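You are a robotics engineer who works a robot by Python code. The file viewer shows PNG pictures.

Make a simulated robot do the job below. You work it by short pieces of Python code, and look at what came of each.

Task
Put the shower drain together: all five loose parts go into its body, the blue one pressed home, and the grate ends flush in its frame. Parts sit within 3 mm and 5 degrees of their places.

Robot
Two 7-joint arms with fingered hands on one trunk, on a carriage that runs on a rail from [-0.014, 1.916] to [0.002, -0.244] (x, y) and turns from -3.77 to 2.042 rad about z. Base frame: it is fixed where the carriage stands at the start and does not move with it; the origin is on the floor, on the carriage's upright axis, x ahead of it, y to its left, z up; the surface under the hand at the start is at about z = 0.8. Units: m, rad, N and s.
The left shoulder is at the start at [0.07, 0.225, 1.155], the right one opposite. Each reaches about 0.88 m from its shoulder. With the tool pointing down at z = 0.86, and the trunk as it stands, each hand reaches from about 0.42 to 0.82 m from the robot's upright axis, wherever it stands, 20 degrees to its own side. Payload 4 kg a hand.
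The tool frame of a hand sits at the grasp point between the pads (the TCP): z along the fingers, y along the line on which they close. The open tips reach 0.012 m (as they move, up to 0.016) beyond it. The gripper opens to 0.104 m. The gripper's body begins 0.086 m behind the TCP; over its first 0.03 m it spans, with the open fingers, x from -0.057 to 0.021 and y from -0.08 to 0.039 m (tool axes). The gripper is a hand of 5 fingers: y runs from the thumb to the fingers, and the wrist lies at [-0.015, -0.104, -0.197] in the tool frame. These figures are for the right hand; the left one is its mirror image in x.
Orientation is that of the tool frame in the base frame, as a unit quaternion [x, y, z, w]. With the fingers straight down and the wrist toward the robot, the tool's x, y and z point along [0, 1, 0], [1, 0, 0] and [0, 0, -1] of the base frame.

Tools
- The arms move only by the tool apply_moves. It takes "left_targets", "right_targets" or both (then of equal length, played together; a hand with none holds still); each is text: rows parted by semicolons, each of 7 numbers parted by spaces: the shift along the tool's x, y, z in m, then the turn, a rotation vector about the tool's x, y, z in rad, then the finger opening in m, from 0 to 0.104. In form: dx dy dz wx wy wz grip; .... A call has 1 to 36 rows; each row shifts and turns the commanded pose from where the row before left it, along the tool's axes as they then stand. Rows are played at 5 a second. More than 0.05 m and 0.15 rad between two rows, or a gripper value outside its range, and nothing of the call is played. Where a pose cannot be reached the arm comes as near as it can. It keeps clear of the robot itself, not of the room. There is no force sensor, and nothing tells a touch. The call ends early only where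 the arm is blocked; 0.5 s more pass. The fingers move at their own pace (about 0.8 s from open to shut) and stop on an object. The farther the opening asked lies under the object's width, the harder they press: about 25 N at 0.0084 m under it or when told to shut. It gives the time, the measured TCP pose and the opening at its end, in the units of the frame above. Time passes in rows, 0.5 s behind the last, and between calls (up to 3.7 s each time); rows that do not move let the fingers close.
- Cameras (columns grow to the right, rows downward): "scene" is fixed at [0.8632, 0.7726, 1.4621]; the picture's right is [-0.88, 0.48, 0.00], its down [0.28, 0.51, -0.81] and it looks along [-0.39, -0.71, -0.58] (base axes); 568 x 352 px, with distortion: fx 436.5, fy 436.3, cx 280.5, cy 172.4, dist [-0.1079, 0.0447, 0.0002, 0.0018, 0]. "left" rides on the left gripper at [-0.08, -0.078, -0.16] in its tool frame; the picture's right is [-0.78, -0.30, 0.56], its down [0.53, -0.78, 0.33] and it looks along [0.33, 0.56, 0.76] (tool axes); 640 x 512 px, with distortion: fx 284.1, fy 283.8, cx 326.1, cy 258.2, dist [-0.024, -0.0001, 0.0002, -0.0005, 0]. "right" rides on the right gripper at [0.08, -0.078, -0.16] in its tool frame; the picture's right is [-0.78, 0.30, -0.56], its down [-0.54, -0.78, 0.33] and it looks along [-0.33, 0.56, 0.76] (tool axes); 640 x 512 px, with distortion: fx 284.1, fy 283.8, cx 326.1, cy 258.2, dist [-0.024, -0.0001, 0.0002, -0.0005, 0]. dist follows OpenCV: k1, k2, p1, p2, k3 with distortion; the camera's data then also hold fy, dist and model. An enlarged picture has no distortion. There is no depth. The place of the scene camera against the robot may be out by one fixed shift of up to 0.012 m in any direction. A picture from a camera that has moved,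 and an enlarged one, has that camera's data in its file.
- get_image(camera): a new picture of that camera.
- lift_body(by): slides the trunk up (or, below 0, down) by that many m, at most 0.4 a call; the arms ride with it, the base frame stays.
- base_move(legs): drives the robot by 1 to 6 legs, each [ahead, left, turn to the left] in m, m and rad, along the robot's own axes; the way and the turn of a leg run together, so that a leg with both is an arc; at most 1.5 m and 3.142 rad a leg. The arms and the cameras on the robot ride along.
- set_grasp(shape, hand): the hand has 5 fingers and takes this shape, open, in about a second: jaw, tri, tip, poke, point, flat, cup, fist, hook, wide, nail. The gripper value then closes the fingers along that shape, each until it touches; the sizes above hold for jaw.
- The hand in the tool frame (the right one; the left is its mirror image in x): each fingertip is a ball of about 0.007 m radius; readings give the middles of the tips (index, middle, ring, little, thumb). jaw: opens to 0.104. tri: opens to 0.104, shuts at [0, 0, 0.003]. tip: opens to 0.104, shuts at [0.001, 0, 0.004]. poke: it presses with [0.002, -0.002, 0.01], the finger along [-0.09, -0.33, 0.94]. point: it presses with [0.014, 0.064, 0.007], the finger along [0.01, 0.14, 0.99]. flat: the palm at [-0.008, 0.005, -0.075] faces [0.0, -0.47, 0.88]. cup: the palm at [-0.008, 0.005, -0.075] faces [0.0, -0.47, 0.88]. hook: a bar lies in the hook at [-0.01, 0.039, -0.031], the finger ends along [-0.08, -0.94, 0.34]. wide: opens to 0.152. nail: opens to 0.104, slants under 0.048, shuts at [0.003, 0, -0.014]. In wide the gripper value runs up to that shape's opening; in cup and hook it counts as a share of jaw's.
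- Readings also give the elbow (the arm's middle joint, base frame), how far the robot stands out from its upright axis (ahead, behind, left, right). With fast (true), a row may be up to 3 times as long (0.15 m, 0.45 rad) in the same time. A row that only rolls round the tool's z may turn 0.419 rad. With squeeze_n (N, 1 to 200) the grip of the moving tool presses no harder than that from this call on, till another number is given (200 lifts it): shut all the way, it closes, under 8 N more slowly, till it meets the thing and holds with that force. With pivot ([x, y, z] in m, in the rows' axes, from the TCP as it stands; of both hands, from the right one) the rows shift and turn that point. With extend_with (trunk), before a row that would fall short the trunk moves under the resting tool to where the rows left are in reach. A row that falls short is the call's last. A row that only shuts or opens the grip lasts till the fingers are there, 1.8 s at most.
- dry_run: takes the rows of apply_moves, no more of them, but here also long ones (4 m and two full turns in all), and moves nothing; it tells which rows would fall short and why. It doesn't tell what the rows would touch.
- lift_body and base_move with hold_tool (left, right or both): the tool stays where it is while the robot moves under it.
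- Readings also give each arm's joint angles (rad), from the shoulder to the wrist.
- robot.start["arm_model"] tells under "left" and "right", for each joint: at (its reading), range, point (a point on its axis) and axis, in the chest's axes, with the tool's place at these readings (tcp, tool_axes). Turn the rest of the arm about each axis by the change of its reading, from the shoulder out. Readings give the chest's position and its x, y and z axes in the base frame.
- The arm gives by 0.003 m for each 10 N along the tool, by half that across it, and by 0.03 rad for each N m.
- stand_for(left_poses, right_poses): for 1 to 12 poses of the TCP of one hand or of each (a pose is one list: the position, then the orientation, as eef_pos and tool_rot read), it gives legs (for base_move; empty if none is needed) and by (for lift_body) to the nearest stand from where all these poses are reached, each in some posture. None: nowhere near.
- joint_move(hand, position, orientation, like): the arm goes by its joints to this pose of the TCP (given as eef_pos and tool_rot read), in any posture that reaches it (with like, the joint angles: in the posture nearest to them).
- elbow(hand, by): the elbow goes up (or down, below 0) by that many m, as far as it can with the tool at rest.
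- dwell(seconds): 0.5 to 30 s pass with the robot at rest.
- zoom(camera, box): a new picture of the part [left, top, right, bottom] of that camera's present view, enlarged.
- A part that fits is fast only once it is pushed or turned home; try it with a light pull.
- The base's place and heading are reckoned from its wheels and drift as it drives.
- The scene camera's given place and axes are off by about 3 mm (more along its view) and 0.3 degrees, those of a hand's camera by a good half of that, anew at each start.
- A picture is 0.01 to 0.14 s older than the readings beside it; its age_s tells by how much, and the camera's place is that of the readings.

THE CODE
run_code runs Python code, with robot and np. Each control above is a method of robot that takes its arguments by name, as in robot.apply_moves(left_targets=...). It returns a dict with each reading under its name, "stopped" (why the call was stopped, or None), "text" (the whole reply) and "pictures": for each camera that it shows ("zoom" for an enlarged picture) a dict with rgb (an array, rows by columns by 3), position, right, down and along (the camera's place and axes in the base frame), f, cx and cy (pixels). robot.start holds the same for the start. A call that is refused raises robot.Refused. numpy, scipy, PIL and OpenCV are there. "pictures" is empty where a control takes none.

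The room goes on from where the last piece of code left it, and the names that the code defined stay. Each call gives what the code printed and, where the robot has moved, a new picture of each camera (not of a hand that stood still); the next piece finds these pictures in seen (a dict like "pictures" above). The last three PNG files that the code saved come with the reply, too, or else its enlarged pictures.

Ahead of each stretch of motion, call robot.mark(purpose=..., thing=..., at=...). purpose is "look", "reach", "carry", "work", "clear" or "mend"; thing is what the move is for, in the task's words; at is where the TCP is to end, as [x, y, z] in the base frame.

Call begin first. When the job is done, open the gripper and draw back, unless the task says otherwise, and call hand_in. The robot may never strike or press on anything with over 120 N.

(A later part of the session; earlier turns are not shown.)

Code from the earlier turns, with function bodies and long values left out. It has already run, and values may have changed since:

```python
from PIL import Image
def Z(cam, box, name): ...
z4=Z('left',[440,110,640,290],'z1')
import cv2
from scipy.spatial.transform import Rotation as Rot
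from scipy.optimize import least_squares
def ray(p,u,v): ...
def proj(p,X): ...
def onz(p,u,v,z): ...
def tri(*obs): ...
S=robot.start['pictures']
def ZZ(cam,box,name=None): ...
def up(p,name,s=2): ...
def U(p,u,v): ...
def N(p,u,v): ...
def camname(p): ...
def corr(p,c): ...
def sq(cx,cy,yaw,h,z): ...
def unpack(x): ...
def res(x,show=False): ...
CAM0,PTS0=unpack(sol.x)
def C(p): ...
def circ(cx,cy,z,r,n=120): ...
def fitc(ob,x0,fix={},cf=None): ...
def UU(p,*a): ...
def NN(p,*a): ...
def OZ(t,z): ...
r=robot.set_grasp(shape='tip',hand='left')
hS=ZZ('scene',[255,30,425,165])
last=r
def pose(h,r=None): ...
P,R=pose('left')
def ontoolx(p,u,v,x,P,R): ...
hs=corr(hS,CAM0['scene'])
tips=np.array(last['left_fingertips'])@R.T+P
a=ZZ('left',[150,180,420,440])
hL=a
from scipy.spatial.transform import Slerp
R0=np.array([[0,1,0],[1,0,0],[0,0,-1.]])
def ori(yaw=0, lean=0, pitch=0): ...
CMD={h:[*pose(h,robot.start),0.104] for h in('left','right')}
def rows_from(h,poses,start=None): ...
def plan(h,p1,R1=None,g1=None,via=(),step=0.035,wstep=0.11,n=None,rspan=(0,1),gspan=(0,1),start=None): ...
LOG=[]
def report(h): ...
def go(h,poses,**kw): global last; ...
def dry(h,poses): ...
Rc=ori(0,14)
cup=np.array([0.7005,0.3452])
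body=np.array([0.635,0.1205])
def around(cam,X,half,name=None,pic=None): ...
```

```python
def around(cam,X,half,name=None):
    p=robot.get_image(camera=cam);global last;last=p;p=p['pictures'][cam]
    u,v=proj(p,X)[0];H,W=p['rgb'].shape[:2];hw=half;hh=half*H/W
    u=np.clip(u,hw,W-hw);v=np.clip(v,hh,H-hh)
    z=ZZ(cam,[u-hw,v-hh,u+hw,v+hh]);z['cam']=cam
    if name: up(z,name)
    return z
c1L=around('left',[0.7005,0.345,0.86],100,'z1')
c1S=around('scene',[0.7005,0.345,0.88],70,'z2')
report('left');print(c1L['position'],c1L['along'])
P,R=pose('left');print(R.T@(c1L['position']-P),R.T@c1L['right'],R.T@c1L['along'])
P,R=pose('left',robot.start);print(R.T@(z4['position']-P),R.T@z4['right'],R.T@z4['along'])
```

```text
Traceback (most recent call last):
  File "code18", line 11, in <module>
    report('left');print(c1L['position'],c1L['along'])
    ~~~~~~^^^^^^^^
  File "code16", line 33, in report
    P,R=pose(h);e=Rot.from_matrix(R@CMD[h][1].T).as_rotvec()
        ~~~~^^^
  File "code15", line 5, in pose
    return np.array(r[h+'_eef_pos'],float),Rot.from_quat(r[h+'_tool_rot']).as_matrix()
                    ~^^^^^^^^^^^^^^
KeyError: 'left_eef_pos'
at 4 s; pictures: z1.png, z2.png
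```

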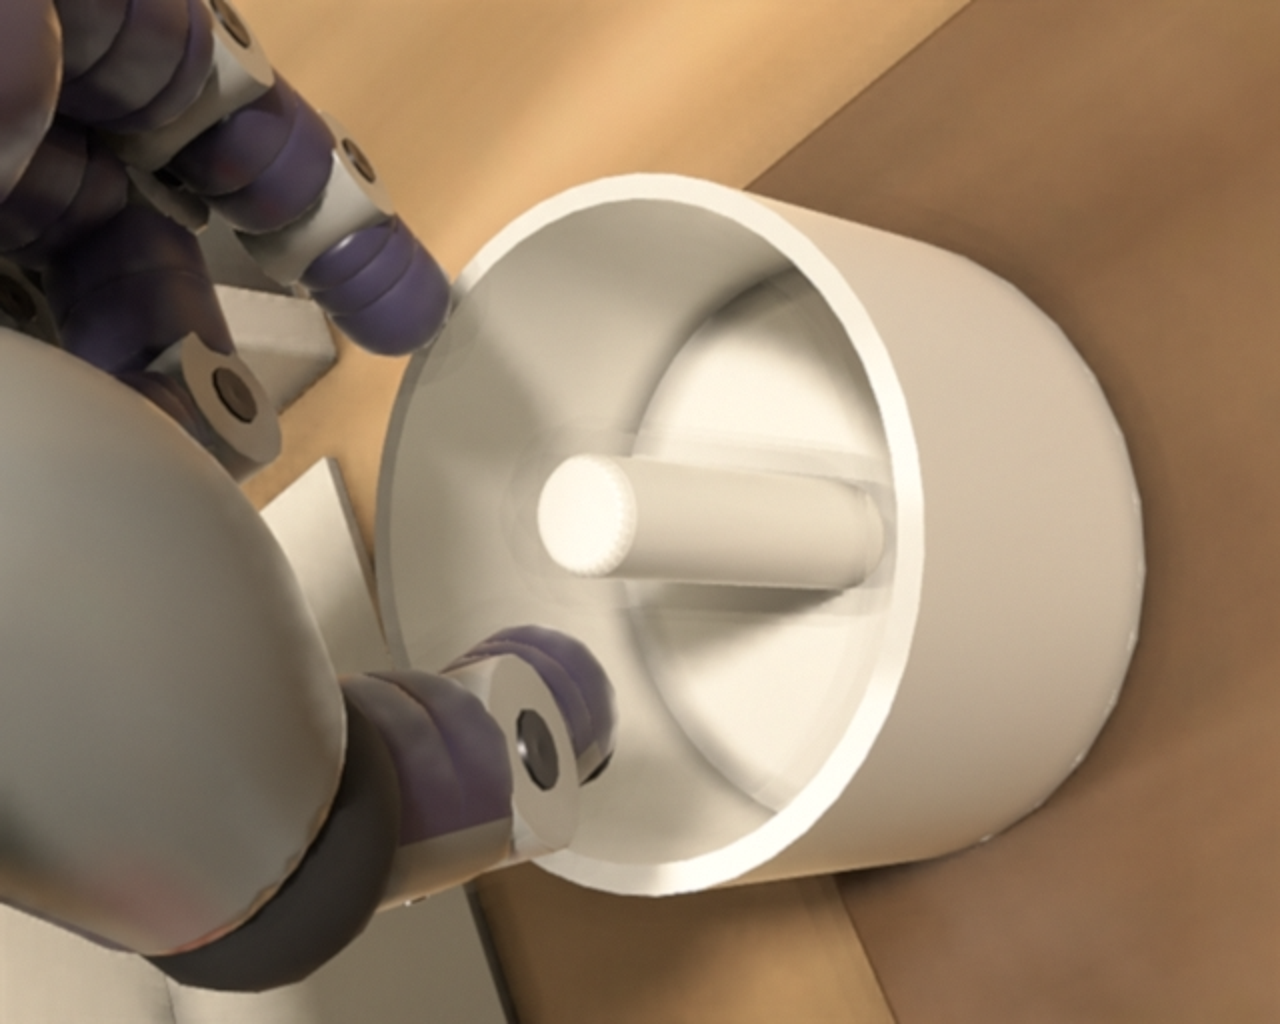

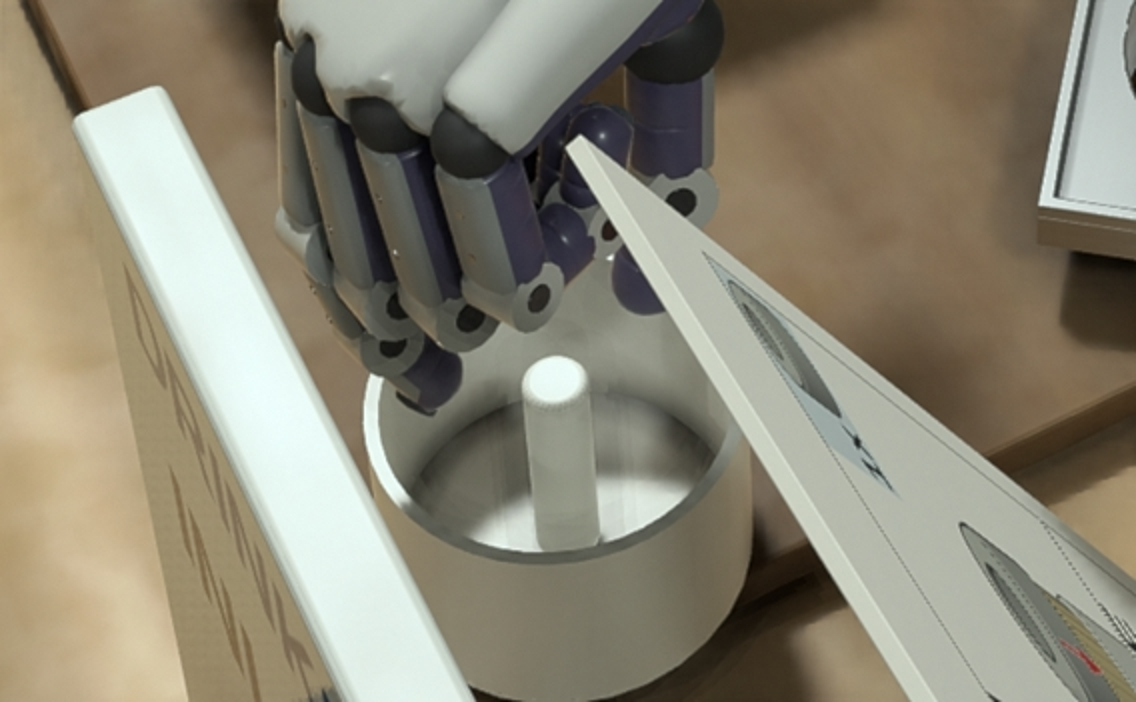

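```python
last=LOG[-1]
def around(cam,X,half,name=None):
    p=robot.get_image(camera=cam)['pictures'][cam]
    u,v=proj(p,X)[0];H,W=p['rgb'].shape[:2];hw=half;hh=half*H/W
    u=np.clip(u,hw,W-hw);v=np.clip(v,hh,H-hh)
    z=ZZ(cam,[u-hw,v-hh,u+hw,v+hh]);z['cam']=cam
    if name: up(z,name)
    return z
P,R=pose('left');print(R.T@(c1L['position']-P),R.T@c1L['right'],R.T@c1L['along'])
P0,Rs=pose('left',robot.start);print(Rs.T@(z4['position']-P0),Rs.T@z4['right'],Rs.T@z4['along'])
def axes(p): return np.stack([p['right'],p['down'],p['along']],1)
# mount corrections in the camera's own frame
MC={k:np.r_[axes(S[k]).T@CAM0[k][:3],axes(S[k]).T@CAM0[k][3:]] for k in S}
def K(p,mc=None):
    k=p.get('cam') or camname(p);c=(mc or MC)[k];A=axes(p)
    return corr(p,np.r_[A@c[:3],A@c[3:]])
from scipy.ndimage import map_coordinates, gaussian_filter
def edges(p,pts,tang,w=6,sign=0,minG=4,cam=None,chan=None):
    """strongest edge along the normal at each projected model point"""
    q=cam or K(p);im=gaussian_filter(p['rgb'].astype(float),(0.8,0.8,0));H,W=im.shape[:2]
    uv=proj(q,pts);t=proj(q,pts+1e-4*tang)-uv;t/=np.linalg.norm(t,axis=1)[:,None];nn=np.stack([t[:,1],-t[:,0]],1)
    s=np.arange(-w,w+.01,.25);out=[]
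    for a,n in zip(uv,nn):
        if not(w+1<a[0]<W-w-2 and w+1<a[1]<H-w-2): continue
        xy=a+s[:,None]*n
        pr=np.stack([map_coordinates(im[...,c],[xy[:,1],xy[:,0]],order=1) for c in range(3)],1)
        g=np.gradient(pr,.25,axis=0);G=np.linalg.norm(g,axis=1)/1.73 if sign==0 else sign*g.mean(1)
        i=int(np.argmax(G))
        if G[i]<minG or i<2 or i>len(s)-3: continue
        lo,hi=max(0,i-4),min(len(s),i+5);ww=np.maximum(G[lo:hi]-0.6*G[i],0);out.append((p,*(a+(s[lo:hi]@ww/ww.sum())*n)))
    return out
def cedges(p,c,a0=0,a1=360,n=60,**k):
    t=np.radians(np.linspace(a0,a1,n,endpoint=False));pts=np.stack([c[0]+c[3]*np.cos(t),c[1]+c[3]*np.sin(t),np.full(n,c[2])],1)
    return edges(p,pts,np.stack([-np.sin(t),np.cos(t),0*t],1),**k)
def show(p,name,curves=(),pts=(),cam=None,s=2):
    q=cam or K(p);im=cv2.resize(np.ascontiguousarray(p['rgb']),None,fx=s,fy=s,interpolation=cv2.INTER_CUBIC)
    for c in curves:
        uv=(proj(q,c)+.5)*s-.5
        for a in uv:
            if np.all(np.abs(a)<5000): cv2.circle(im,(int(round(a[0]*16)),int(round(a[1]*16))),14,(255,0,0),-1,cv2.LINE_AA,4)
    for pp,u,v in pts:
        if pp is p: cv2.circle(im,(int(round(((u+.5)*s-.5)*16)),int(round(((v+.5)*s-.5)*16))),24,(0,255,0),-1,cv2.LINE_AA,4)
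    Image.fromarray(im).save(name+'.png')
ob=UU(c1L,375,530,650,173,924,530,660,896,450,292,800,835)
print(fitc(ob,[0.70,0.345,0.865,0.0406],{'r':0.0406},cf=K), fitc(ob,[0.70,0.345,0.865,0.0406],{'z':0.865},cf=K))
print(tri((K(c1L),*U(c1L,585,514)[1:]),(K(c1S),*U(c1S,555,380)[1:])))
tips=np.array(last['left_fingertips'])[[0,4]]@R.T+P;print(tips)
print((proj(K(c1S),tips)+.5)*2,(proj(K(c1L),tips)+.5)*2)
def balls(q,cs,r=0.007):
    out=[]
    for c in cs:
        d=c-q['position'];d/=np.linalg.norm(d);a=np.cross(d,[0.3,0.2,1]);a/=np.linalg.norm(a);b=np.cross(d,a);t=np.linspace(0,6.283,40)
        out.append(c+r*(np.outer(np.cos(t),a)+np.outer(np.sin(t),b)))
    return out
for p,n in((c1L,'z1'),(c1S,'z2')): show(p,n,[circ(0.7005,0.3453,0.8651,0.0406),*balls(K(p),tips)])
```

```text
[-0.0793 -0.0778 -0.1613] [-0.7751 -0.296   0.5583] [0.3341 0.558  0.7596]
[-0.0811 -0.0771 -0.1595] [-0.7762 -0.2928  0.5585] [0.3373 0.5556 0.76  ]
(array([0.7002, 0.346 , 0.8654, 0.0406]), 0.17) (array([0.7004, 0.3463, 0.865 , 0.0407]), 0.17)
(array([0.7003, 0.3453, 0.8708]), [0.3, 0.3])
[[0.7264 0.3449 0.8896]
 [0.6775 0.3443 0.8902]]
[[433.6941 370.95  ]
 [648.4602 274.679 ]] [[398.8469 299.5579]
 [544.8836 700.2639]]
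at 4 s; pictures: z1.png, z2.png
```

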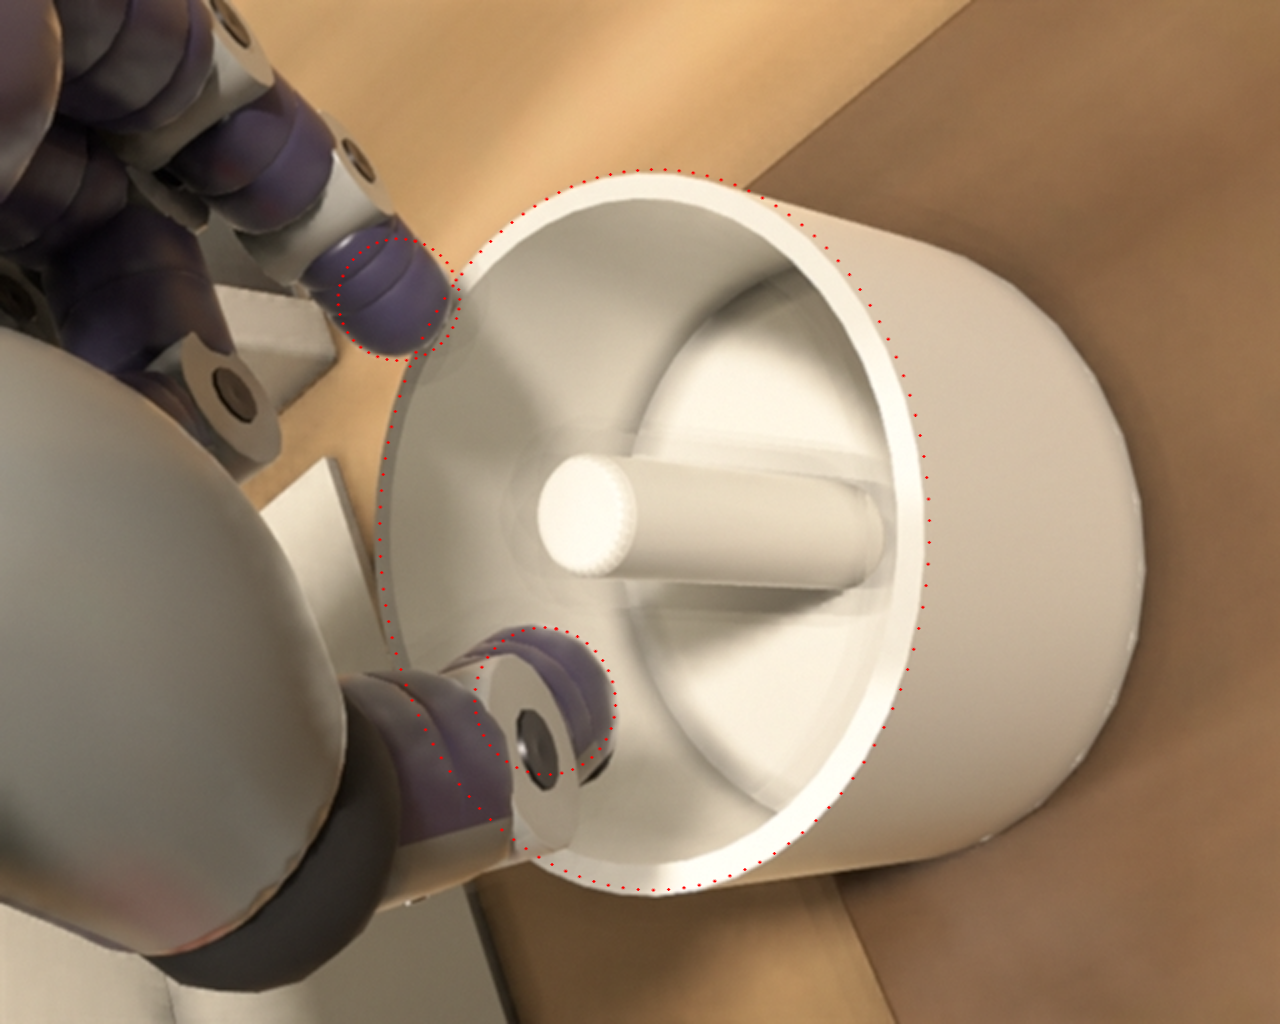

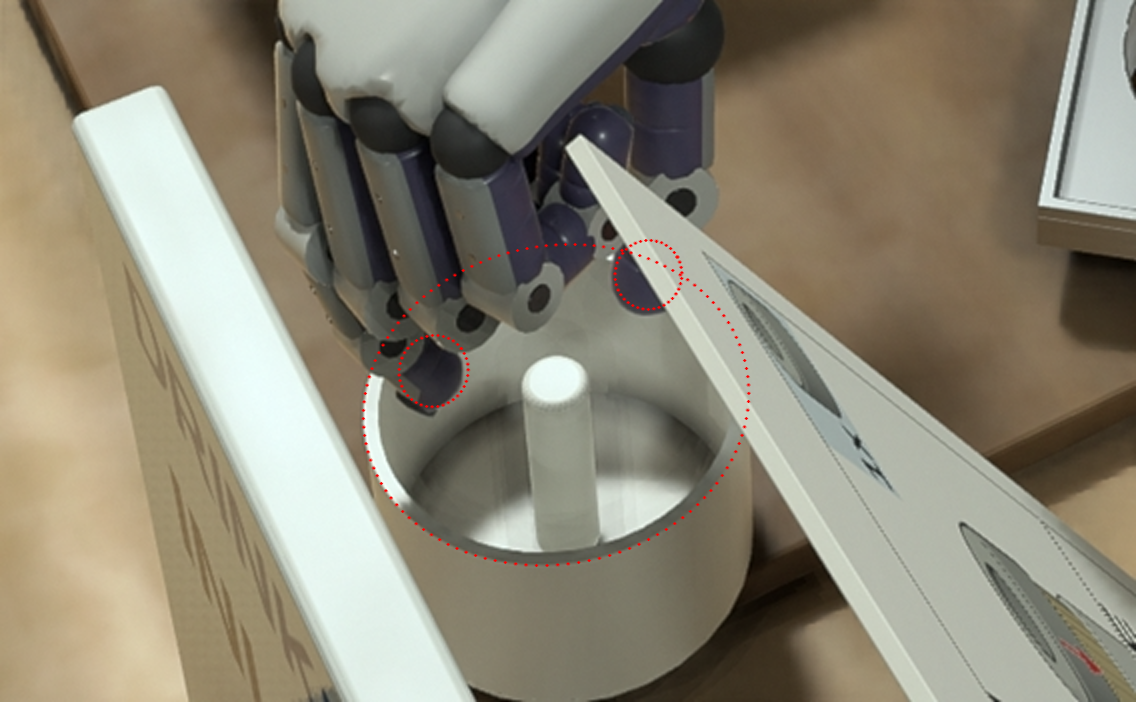

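```python
robot.mark(purpose='reach',thing='white cup',at=[0.7002,0.3447,0.8665])
ps=plan('left',[0.7002,0.3447,0.8665],Rc,0.030,n=4)
ps+=[(ps[-1][0],Rc,0.030),(ps[-1][0],Rc,0.0)]
go('left',ps,squeeze_n=12)
c2L=around('left',[0.7005,0.345,0.85],110,'z1')
```

```text
t 6.6 stopped None n 6 chest [0.0001, 0.0004, 1.1538]
left pos [0.7013 0.3446 0.8674] err mm [ 1.1 -0.1  0.9] rot err [ 0.0009 -0.0014 -0.0002] w 0.0098 tips [[-0.0031, 0.0091, 0.0046], [0.0092, -0.0039, -0.053], [-0.001, -0.0136, 0.0015]] elbow [0.3034, 0.4406, 1.0382]
at 7 s; pictures: scene, left, z1.png
```

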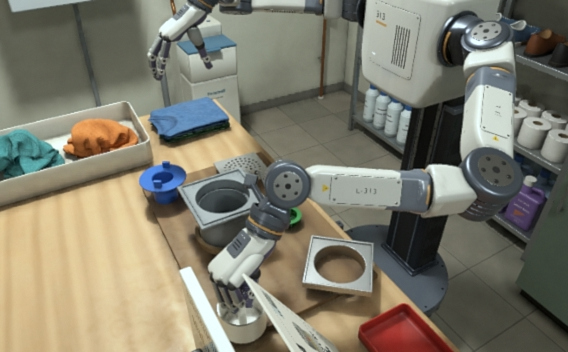

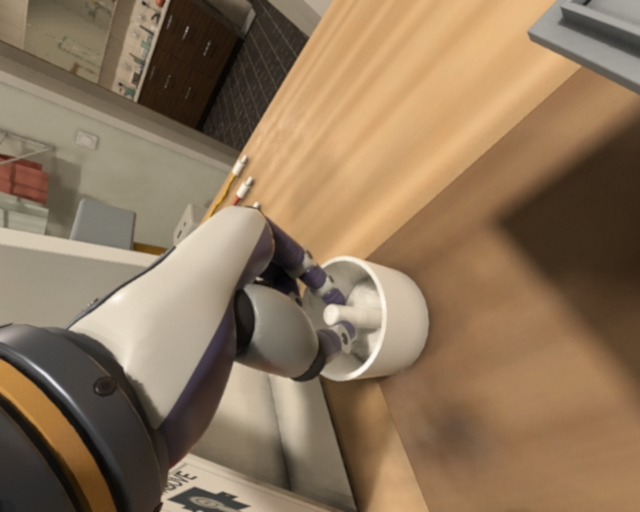

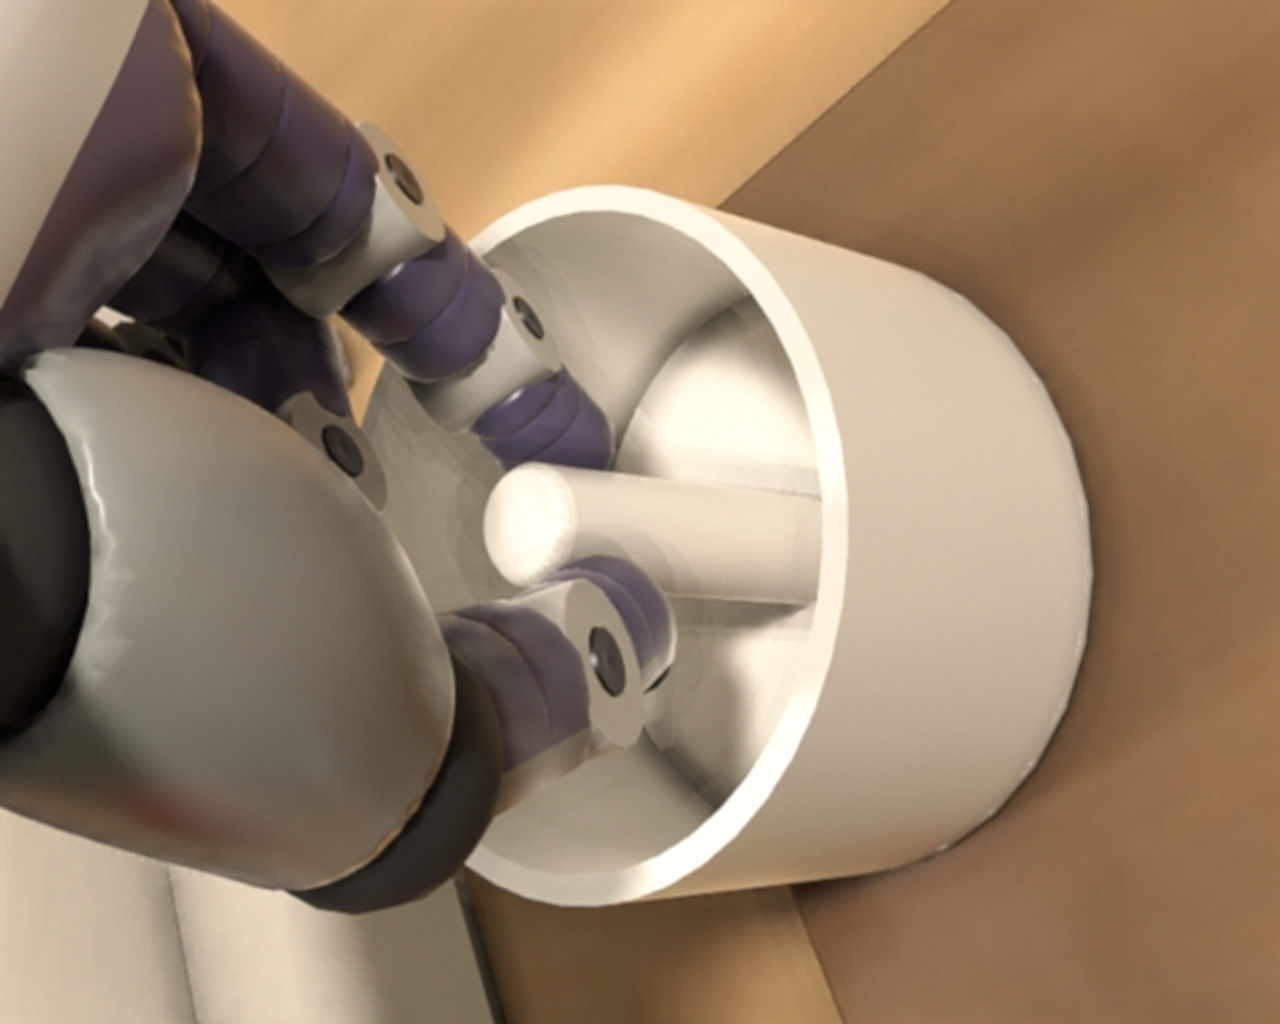

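```python
robot.mark(purpose='carry',thing='white cup',at=[0.635,0.12,0.872])
go('left',plan('left',[0.7002,0.3447,0.905],n=4))
c3L=around('left',[0.7005,0.345,0.888],110,'z1')
c3S=around('scene',[0.7005,0.345,0.89],70,'z2')
```

```text
t 7.8 stopped None n 4 chest [0.0003, 0.0003, 1.154]
left pos [0.6986 0.346  0.9054] err mm [-1.6  1.3  0.4] rot err [ 0.0009 -0.0014 -0.0002] w 0.0097 tips [[-0.0031, 0.0091, 0.0046], [0.0093, -0.0024, -0.0593], [-0.001, -0.0136, 0.0015]] elbow [0.3115, 0.4476, 1.0579]
at 8 s; pictures: scene, left, z1.png, z2.png
```

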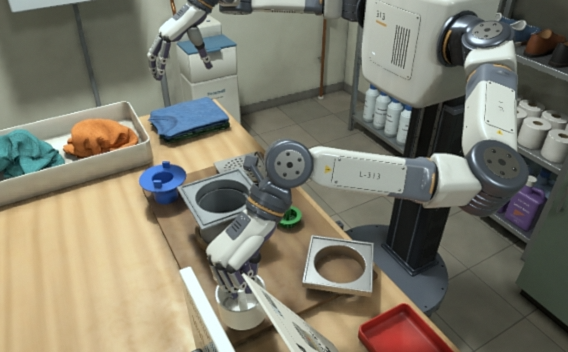

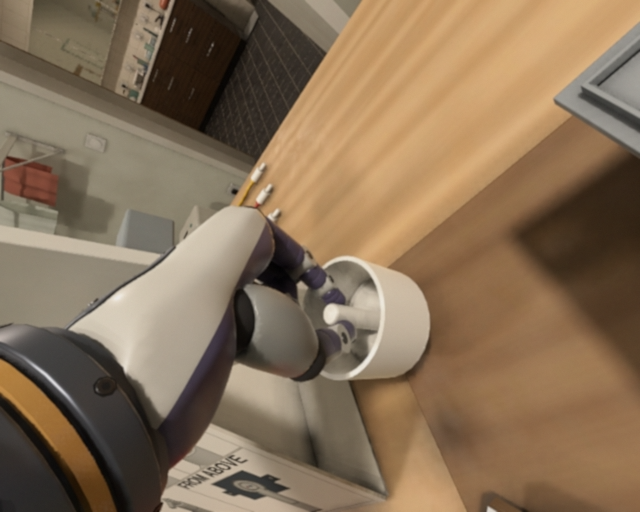

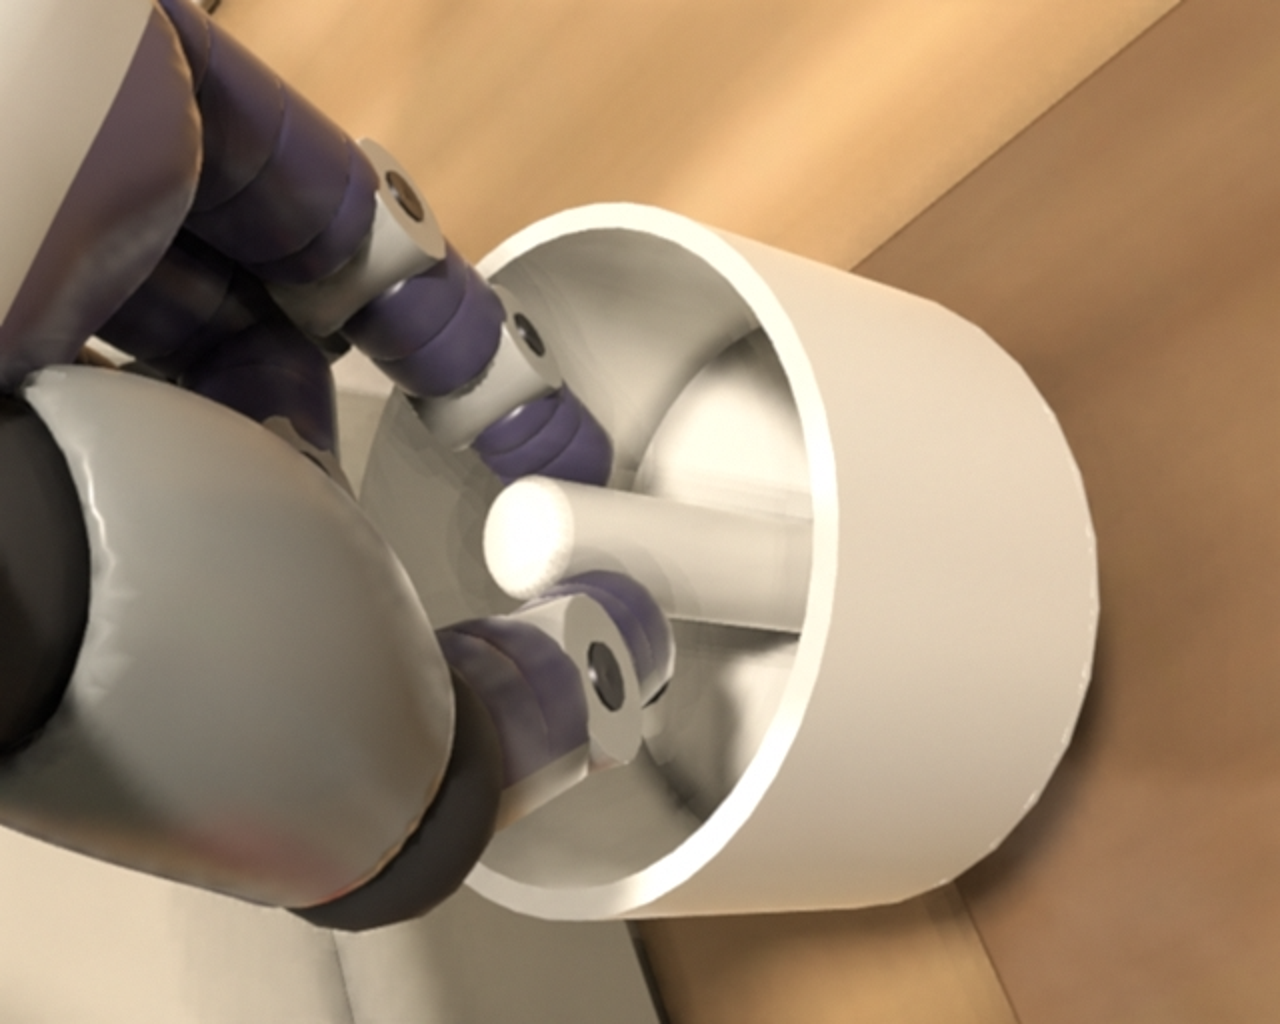

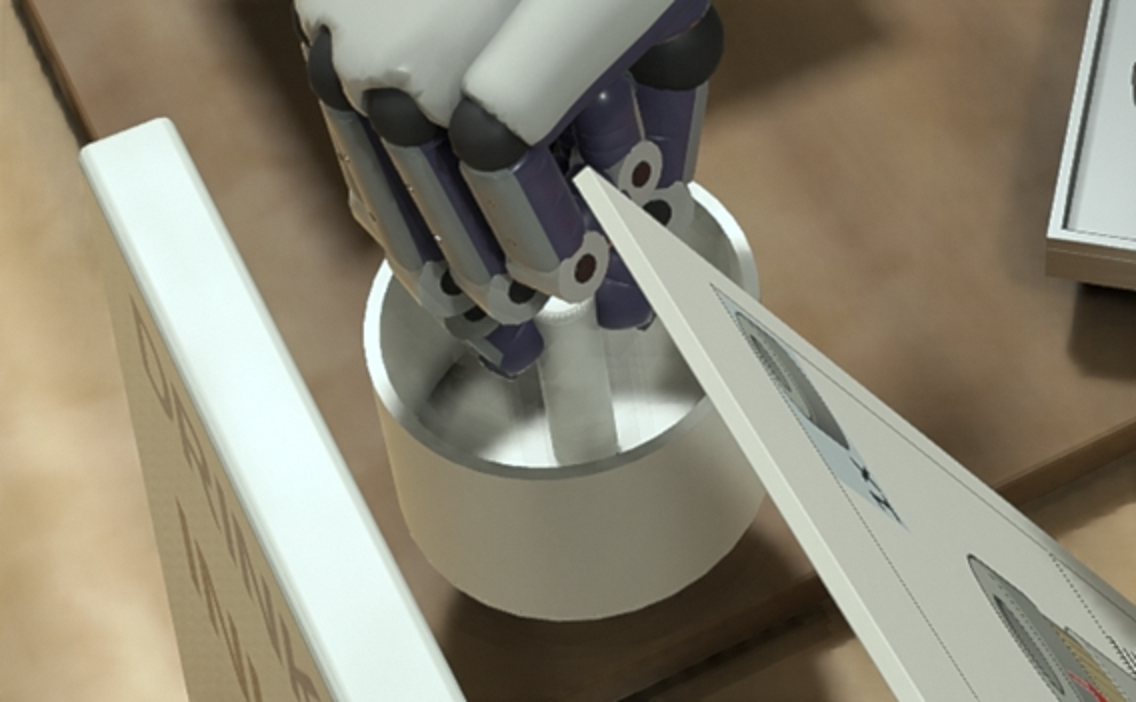

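```python
def tiltR(a,b): return Rot.from_rotvec([a,b,0]).as_matrix()
def cdist(q,curve,u,v):
    uv=proj(q,curve);d=uv-[u,v];i=int(np.argmin((d*d).sum(1)));a=uv[i-1];b=uv[(i+1)%len(uv)];t=(b-a)/np.linalg.norm(b-a)
    return d[i,0]*t[1]-d[i,1]*t[0]
def fitround(groups,x0,cf=K,prior=None):
    """groups: [(radius,height,[(pic,u,v)..])]; x: position of the origin, tilt about x, y"""
    cams={}
    def f(x):
        Rm=tiltR(x[3],x[4]);r=[]
        for rad,h,ob in groups:
            c=circ(0,0,h,rad,360)@Rm.T+x[:3]
            for p,u,v in ob:
                if id(p) not in cams: cams[id(p)]=cf(p)
                r.append(cdist(cams[id(p)],c,u,v))
        if prior: r+=list(prior(x))
        return r
    s=least_squares(f,x0,x_scale=[1e-3]*3+[0.02]*2,loss='soft_l1',diff_step=None)
    print('fit',s.x[:3],'tilt deg',np.degrees(s.x[3:]).round(2),'rms px',np.sqrt(np.mean(s.fun**2)).round(2));return s.x
def rc(x,rad,h,n=120): return circ(0,0,h,rad,n)@tiltR(x[3],x[4]).T+x[:3]
gL_=[(0.0406,0.05,UU(c3L,620,202,838,500,590,920,480,262,770,290,790,740,470,878)),(0.0375,0.05,UU(c3L,615,227,813,500,580,887)),(0.0406,0.0,UU(c3L,1099,600,1040,400,990,850,950,310))]
gS_=[(0.0406,0.05,UU(c3S,363,330,540,479,759,280,660,450,420,437)),(0.0406,0.0,UU(c3S,580,621,700,580,450,580))]
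x0=np.array([0.70,0.345,0.853,0,0])
xa=fitround(gL_,x0);xb=fitround(gL_+gS_,x0)
```

```text
fit [0.6939 0.3465 0.8543] tilt deg [-0.06  3.07] rms px 1.18
fit [0.694  0.3465 0.8541] tilt deg [-0.07  3.29] rms px 2.24
at 8 s; pictures: none, as the robot has not moved
```

```python
Rc2=Rot.from_euler('y',-3.1,degrees=True).as_matrix()@Rc
tgt=np.r_[body+[0.0036,-0.0018],0.982]
ps=plan('left',tgt,Rc2,via=[[0.70,0.345,1.03],[0.66,0.22,1.02],[tgt[0],tgt[1],1.03]],step=0.03)
for p in ps: print(p[0])
go('left',ps)
c4L=around('left',[0.635,0.12,0.94],200,'z1')
c4S=around('scene',[0.635,0.12,0.94],70,'z2')
```

```text
[0.7002 0.3447 0.9087]
[0.7    0.344  0.9197]
[0.6989 0.3409 0.9379]
[0.6959 0.3312 0.9616]
[0.6906 0.314  0.9825]
[0.684  0.2918 0.9975]
[0.6768 0.267  1.0074]
[0.6696 0.241  1.0135]
[0.6623 0.2145 1.0166]
[0.6553 0.1877 1.017 ]
[0.6485 0.161  1.0142]
[0.6427 0.1369 1.0071]
[0.6395 0.1228 0.9959]
[0.6387 0.1189 0.9857]
[0.6386 0.1187 0.982 ]
t 11.3 stopped None n 15 chest [-0.0002, 0.0005, 1.1564]
left pos [0.6389 0.1186 0.9806] err mm [ 0.3 -0.1 -1.4] rot err [0.001  0.0041 0.001 ] w 0.0092 tips [[-0.0031, 0.0091, 0.0046], [0.0093, -0.0024, -0.0593], [-0.0022, -0.0134, 0.0024]] elbow [0.3728, 0.3509, 1.0692]
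at 11 s; pictures: scene, left, z1.png, z2.png
```

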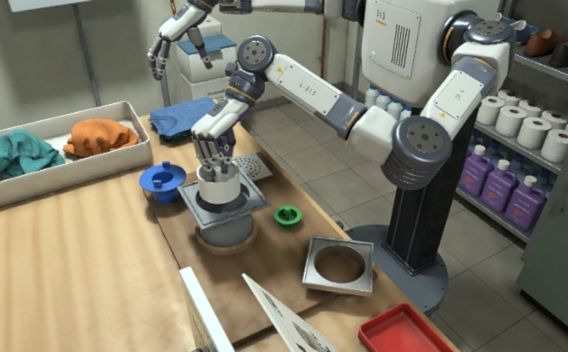

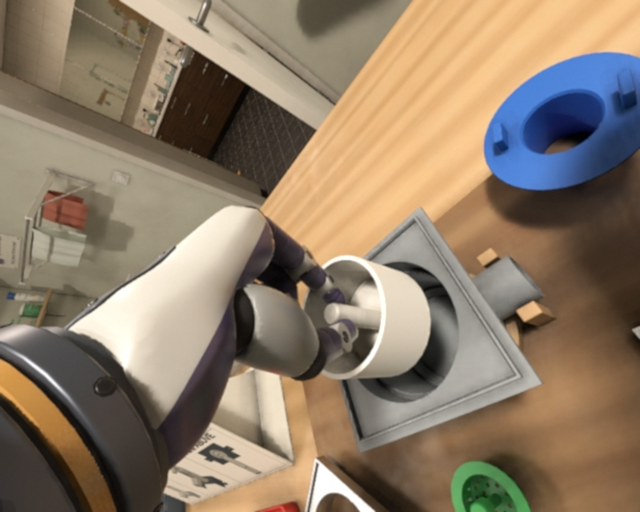

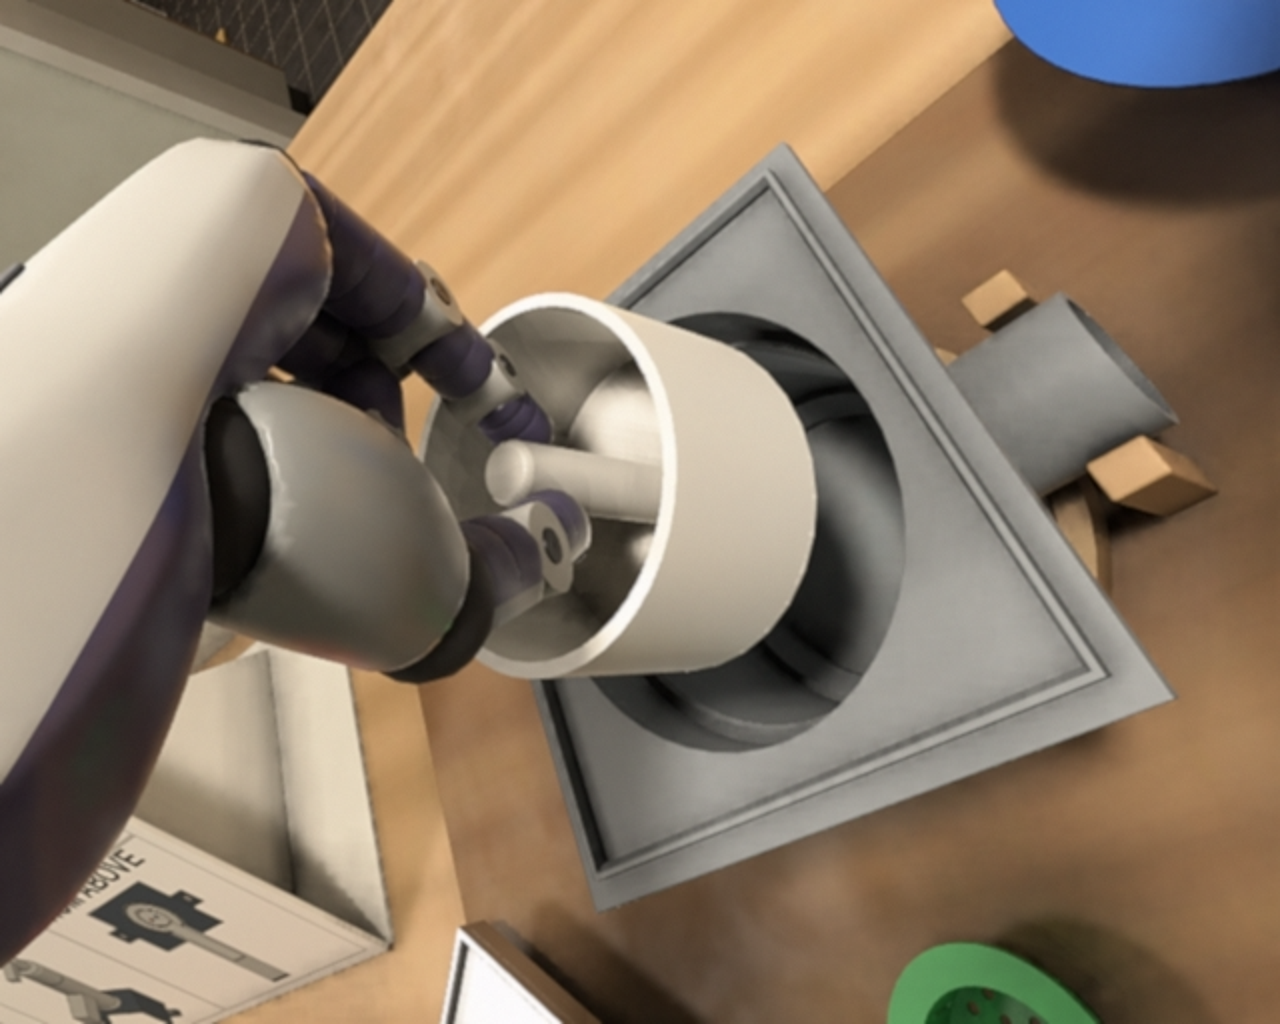

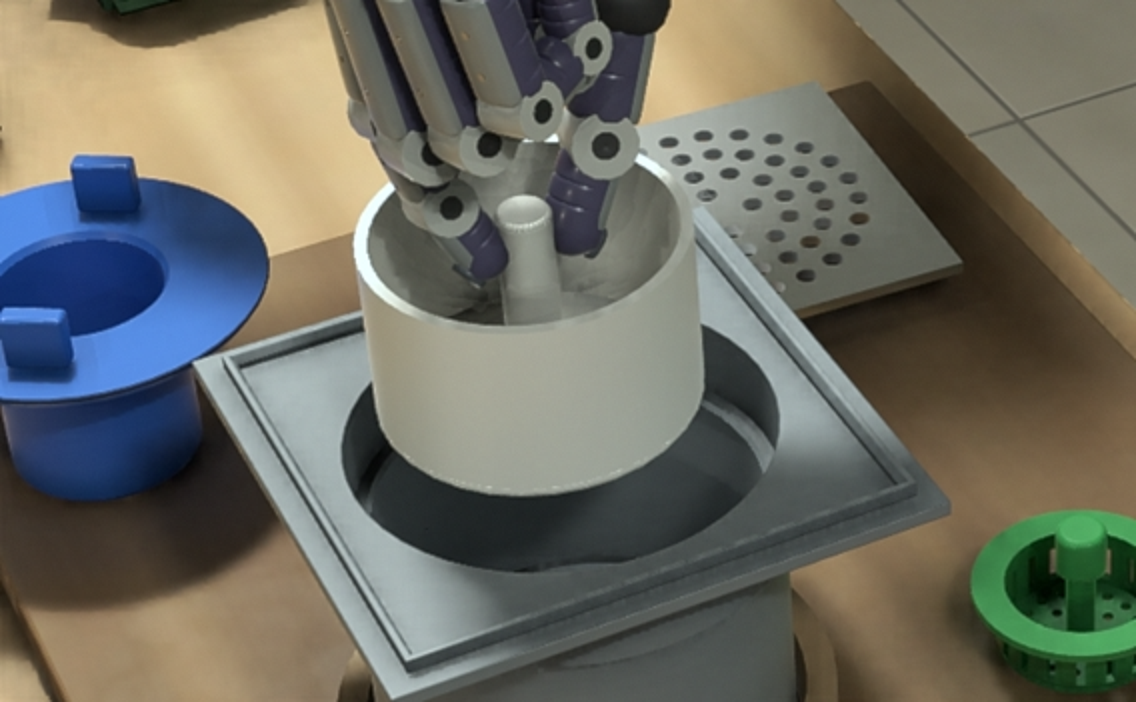

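```python
BZ=0.917;BYAW=0.0083
FL=sq(0.635,0.1205,BYAW,0.0719,BZ)
def relcam(p,corners=(),bore=(),extra=(),ps=0.0015,pr=0.004):
    """small correction of a camera so that it sees the body where the model has it"""
    q0=K(p);cb=circ(0.635,0.1205,BZ,0.0544,360)
    def f(c):
        q=corr(q0,c);r=[]
        for i,(pp,u,v) in corners: r+=list(proj(q,FL[i])[0]-[u,v])
        for X,(pp,u,v) in extra: r+=list(proj(q,X)[0]-[u,v])
        for pp,u,v in bore: r.append(cdist(q,cb,u,v))
        return np.r_[np.array(r)/0.6,c[:3]/ps,c[3:]/pr]
    s=least_squares(f,np.zeros(6),x_scale=1e-3);print('cam corr',s.x,'res',np.sqrt(np.mean(s.fun[:-6]**2)).round(2))
    return corr(q0,s.x)
eb=cedges(c4L,[0.635,0.1205,BZ,0.0544],-175,-15,40,w=5)
qL=relcam(c4L,[(0,U(c4L,784,142)),(1,U(c4L,1175,696)),(2,U(c4L,599,909))],eb)
qS=relcam(c4S,[(0,U(c4S,193,361)),(2,U(c4S,950,503)),(3,U(c4S,392,697))],UU(c4S,341,450,779,415,530,572))
cf=lambda p: qL if p is c4L else qS
gL_=[(0.0406,0.05,UU(c4L,552,293,677,470,540,679,635,330,640,620,418,460)),(0.0375,0.05,UU(c4L,550,307,663,470,535,661)),(0.0406,0.0,UU(c4L,817,505,790,400,770,630))]
gS_=[(0.0406,0.05,UU(c4S,353,245,694,215,510,333,630,302,400,302)),(0.0406,0.0,UU(c4S,530,496,650,462,420,468))]
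x0=np.array([0.635,0.12,0.93,0,0])
xa=fitround(gL_,x0,cf);xs=fitround(gS_,x0,cf);xb=fitround(gL_+gS_,x0,cf)
show(c4L,'z1',[rc(xb,0.0406,0.05),rc(xb,0.0406,0),circ(0.635,0.1205,0.8247,0.0418),circ(0.635,0.1205,0.8247,0.05),circ(0.635,0.1205,0.8932,0.0501)],eb,cam=qL)
show(c4S,'z2',[rc(xb,0.0406,0.05),rc(xb,0.0406,0),circ(0.635,0.1205,BZ,0.0544)],cam=qS)
```

```text
cam corr [ 0.0011 -0.0005  0.001   0.0003  0.0019  0.0008] res 0.85
cam corr [ 0.0003  0.0003 -0.0001  0.0005  0.002   0.0009] res 0.39
fit [0.6394 0.118  0.9278] tilt deg [-0.69 -0.62] rms px 0.96
fit [0.6385 0.1175 0.9297] tilt deg [-1.55  0.15] rms px 0.83
fit [0.639  0.1175 0.9287] tilt deg [-0.71 -0.65] rms px 1.01
at 11 s; pictures: z1.png, z2.png
```

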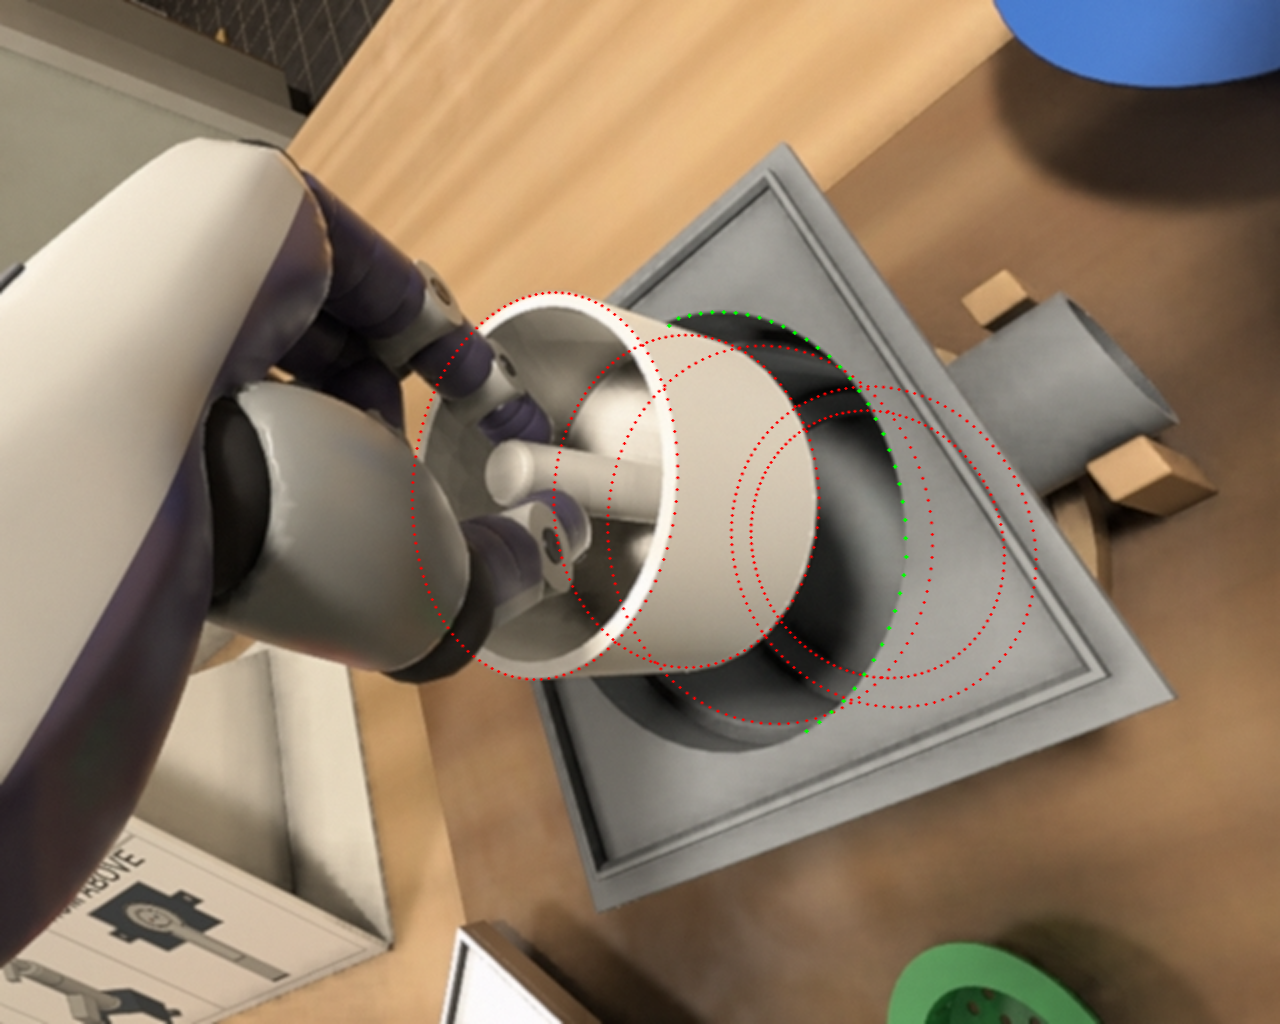

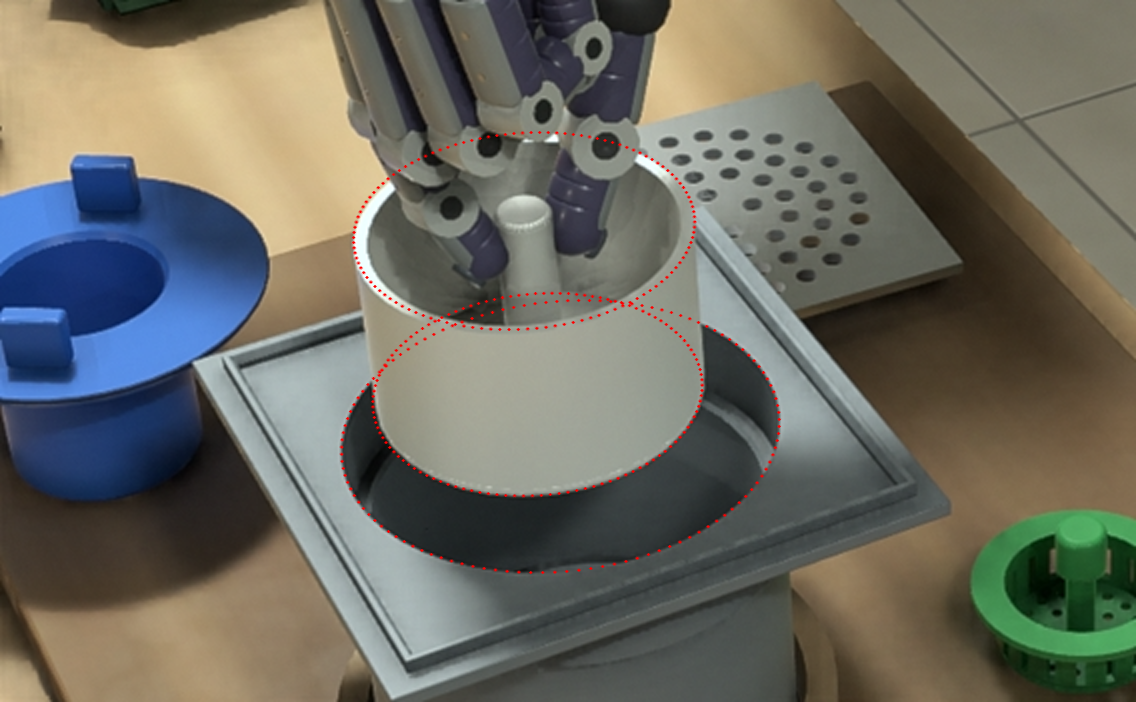

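```python
P,R=pose('left')
for n,(u,v,x,xc) in dict(litPIP=(543,110,0.053,0.045),ringPIP=(488,146,0.038,0.029),midPIP=(430,153,0.019,0.01),thIP=(605,146,0.007,-0.002),idxDIP=(451,207,0.004,-0.004)).items():
    t=ontoolx(qS,u/2-.5,v/2-.5,x,P,R);t[0]=xc;w=R@t;print(n,t,'radial',np.hypot(*w[:2]).round(4),'z at seat',(0.874+w[2]).round(4))
Rc3=tiltR(np.radians(0.7),np.radians(0.65))@Rc2
off=tiltR(np.radians(0.7),np.radians(0.65))@(np.array([0.6391,0.1177,0.9285])-CMD['left'][0])
tg=np.r_[body,0.838]-off;print(off,tg)
go('left',plan('left',tg,Rc3,via=[[tg[0],tg[1],0.97],[tg[0],tg[1],0.95]],step=0.02,rspan=(0,0.4)))
c5L=around('left',[0.635,0.12,0.90],230,'z1')
c5S=around('scene',[0.635,0.12,0.91],60,'z2')
```

```text
litPIP [ 0.045   0.0094 -0.0456] radial 0.0332 z at seat 0.9296
ringPIP [ 0.029   0.0183 -0.0349] radial 0.0255 z at seat 0.9157
midPIP [ 0.01    0.0261 -0.0295] radial 0.0246 z at seat 0.9063
thIP [-0.002  -0.0203 -0.0167] radial 0.0219 z at seat 0.8886
idxDIP [-0.004   0.0184 -0.0097] radial 0.019 z at seat 0.8833
[-0.0001 -0.0003 -0.0535] [0.6351 0.1208 0.8915]
t 13.1 stopped None n 7 chest [-0.0001, 0.0005, 1.1555]
left pos [0.6355 0.122  0.887 ] err mm [ 0.4  1.2 -4.5] rot err [ 0.0002 -0.0043  0.0002] w 0.0092 tips [[-0.0031, 0.0091, 0.0046], [0.0093, -0.0024, -0.0593], [-0.0022, -0.0134, 0.0024]] elbow [0.3572, 0.3594, 1.0276]
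at 13 s; pictures: scene, left, z1.png, z2.png
```

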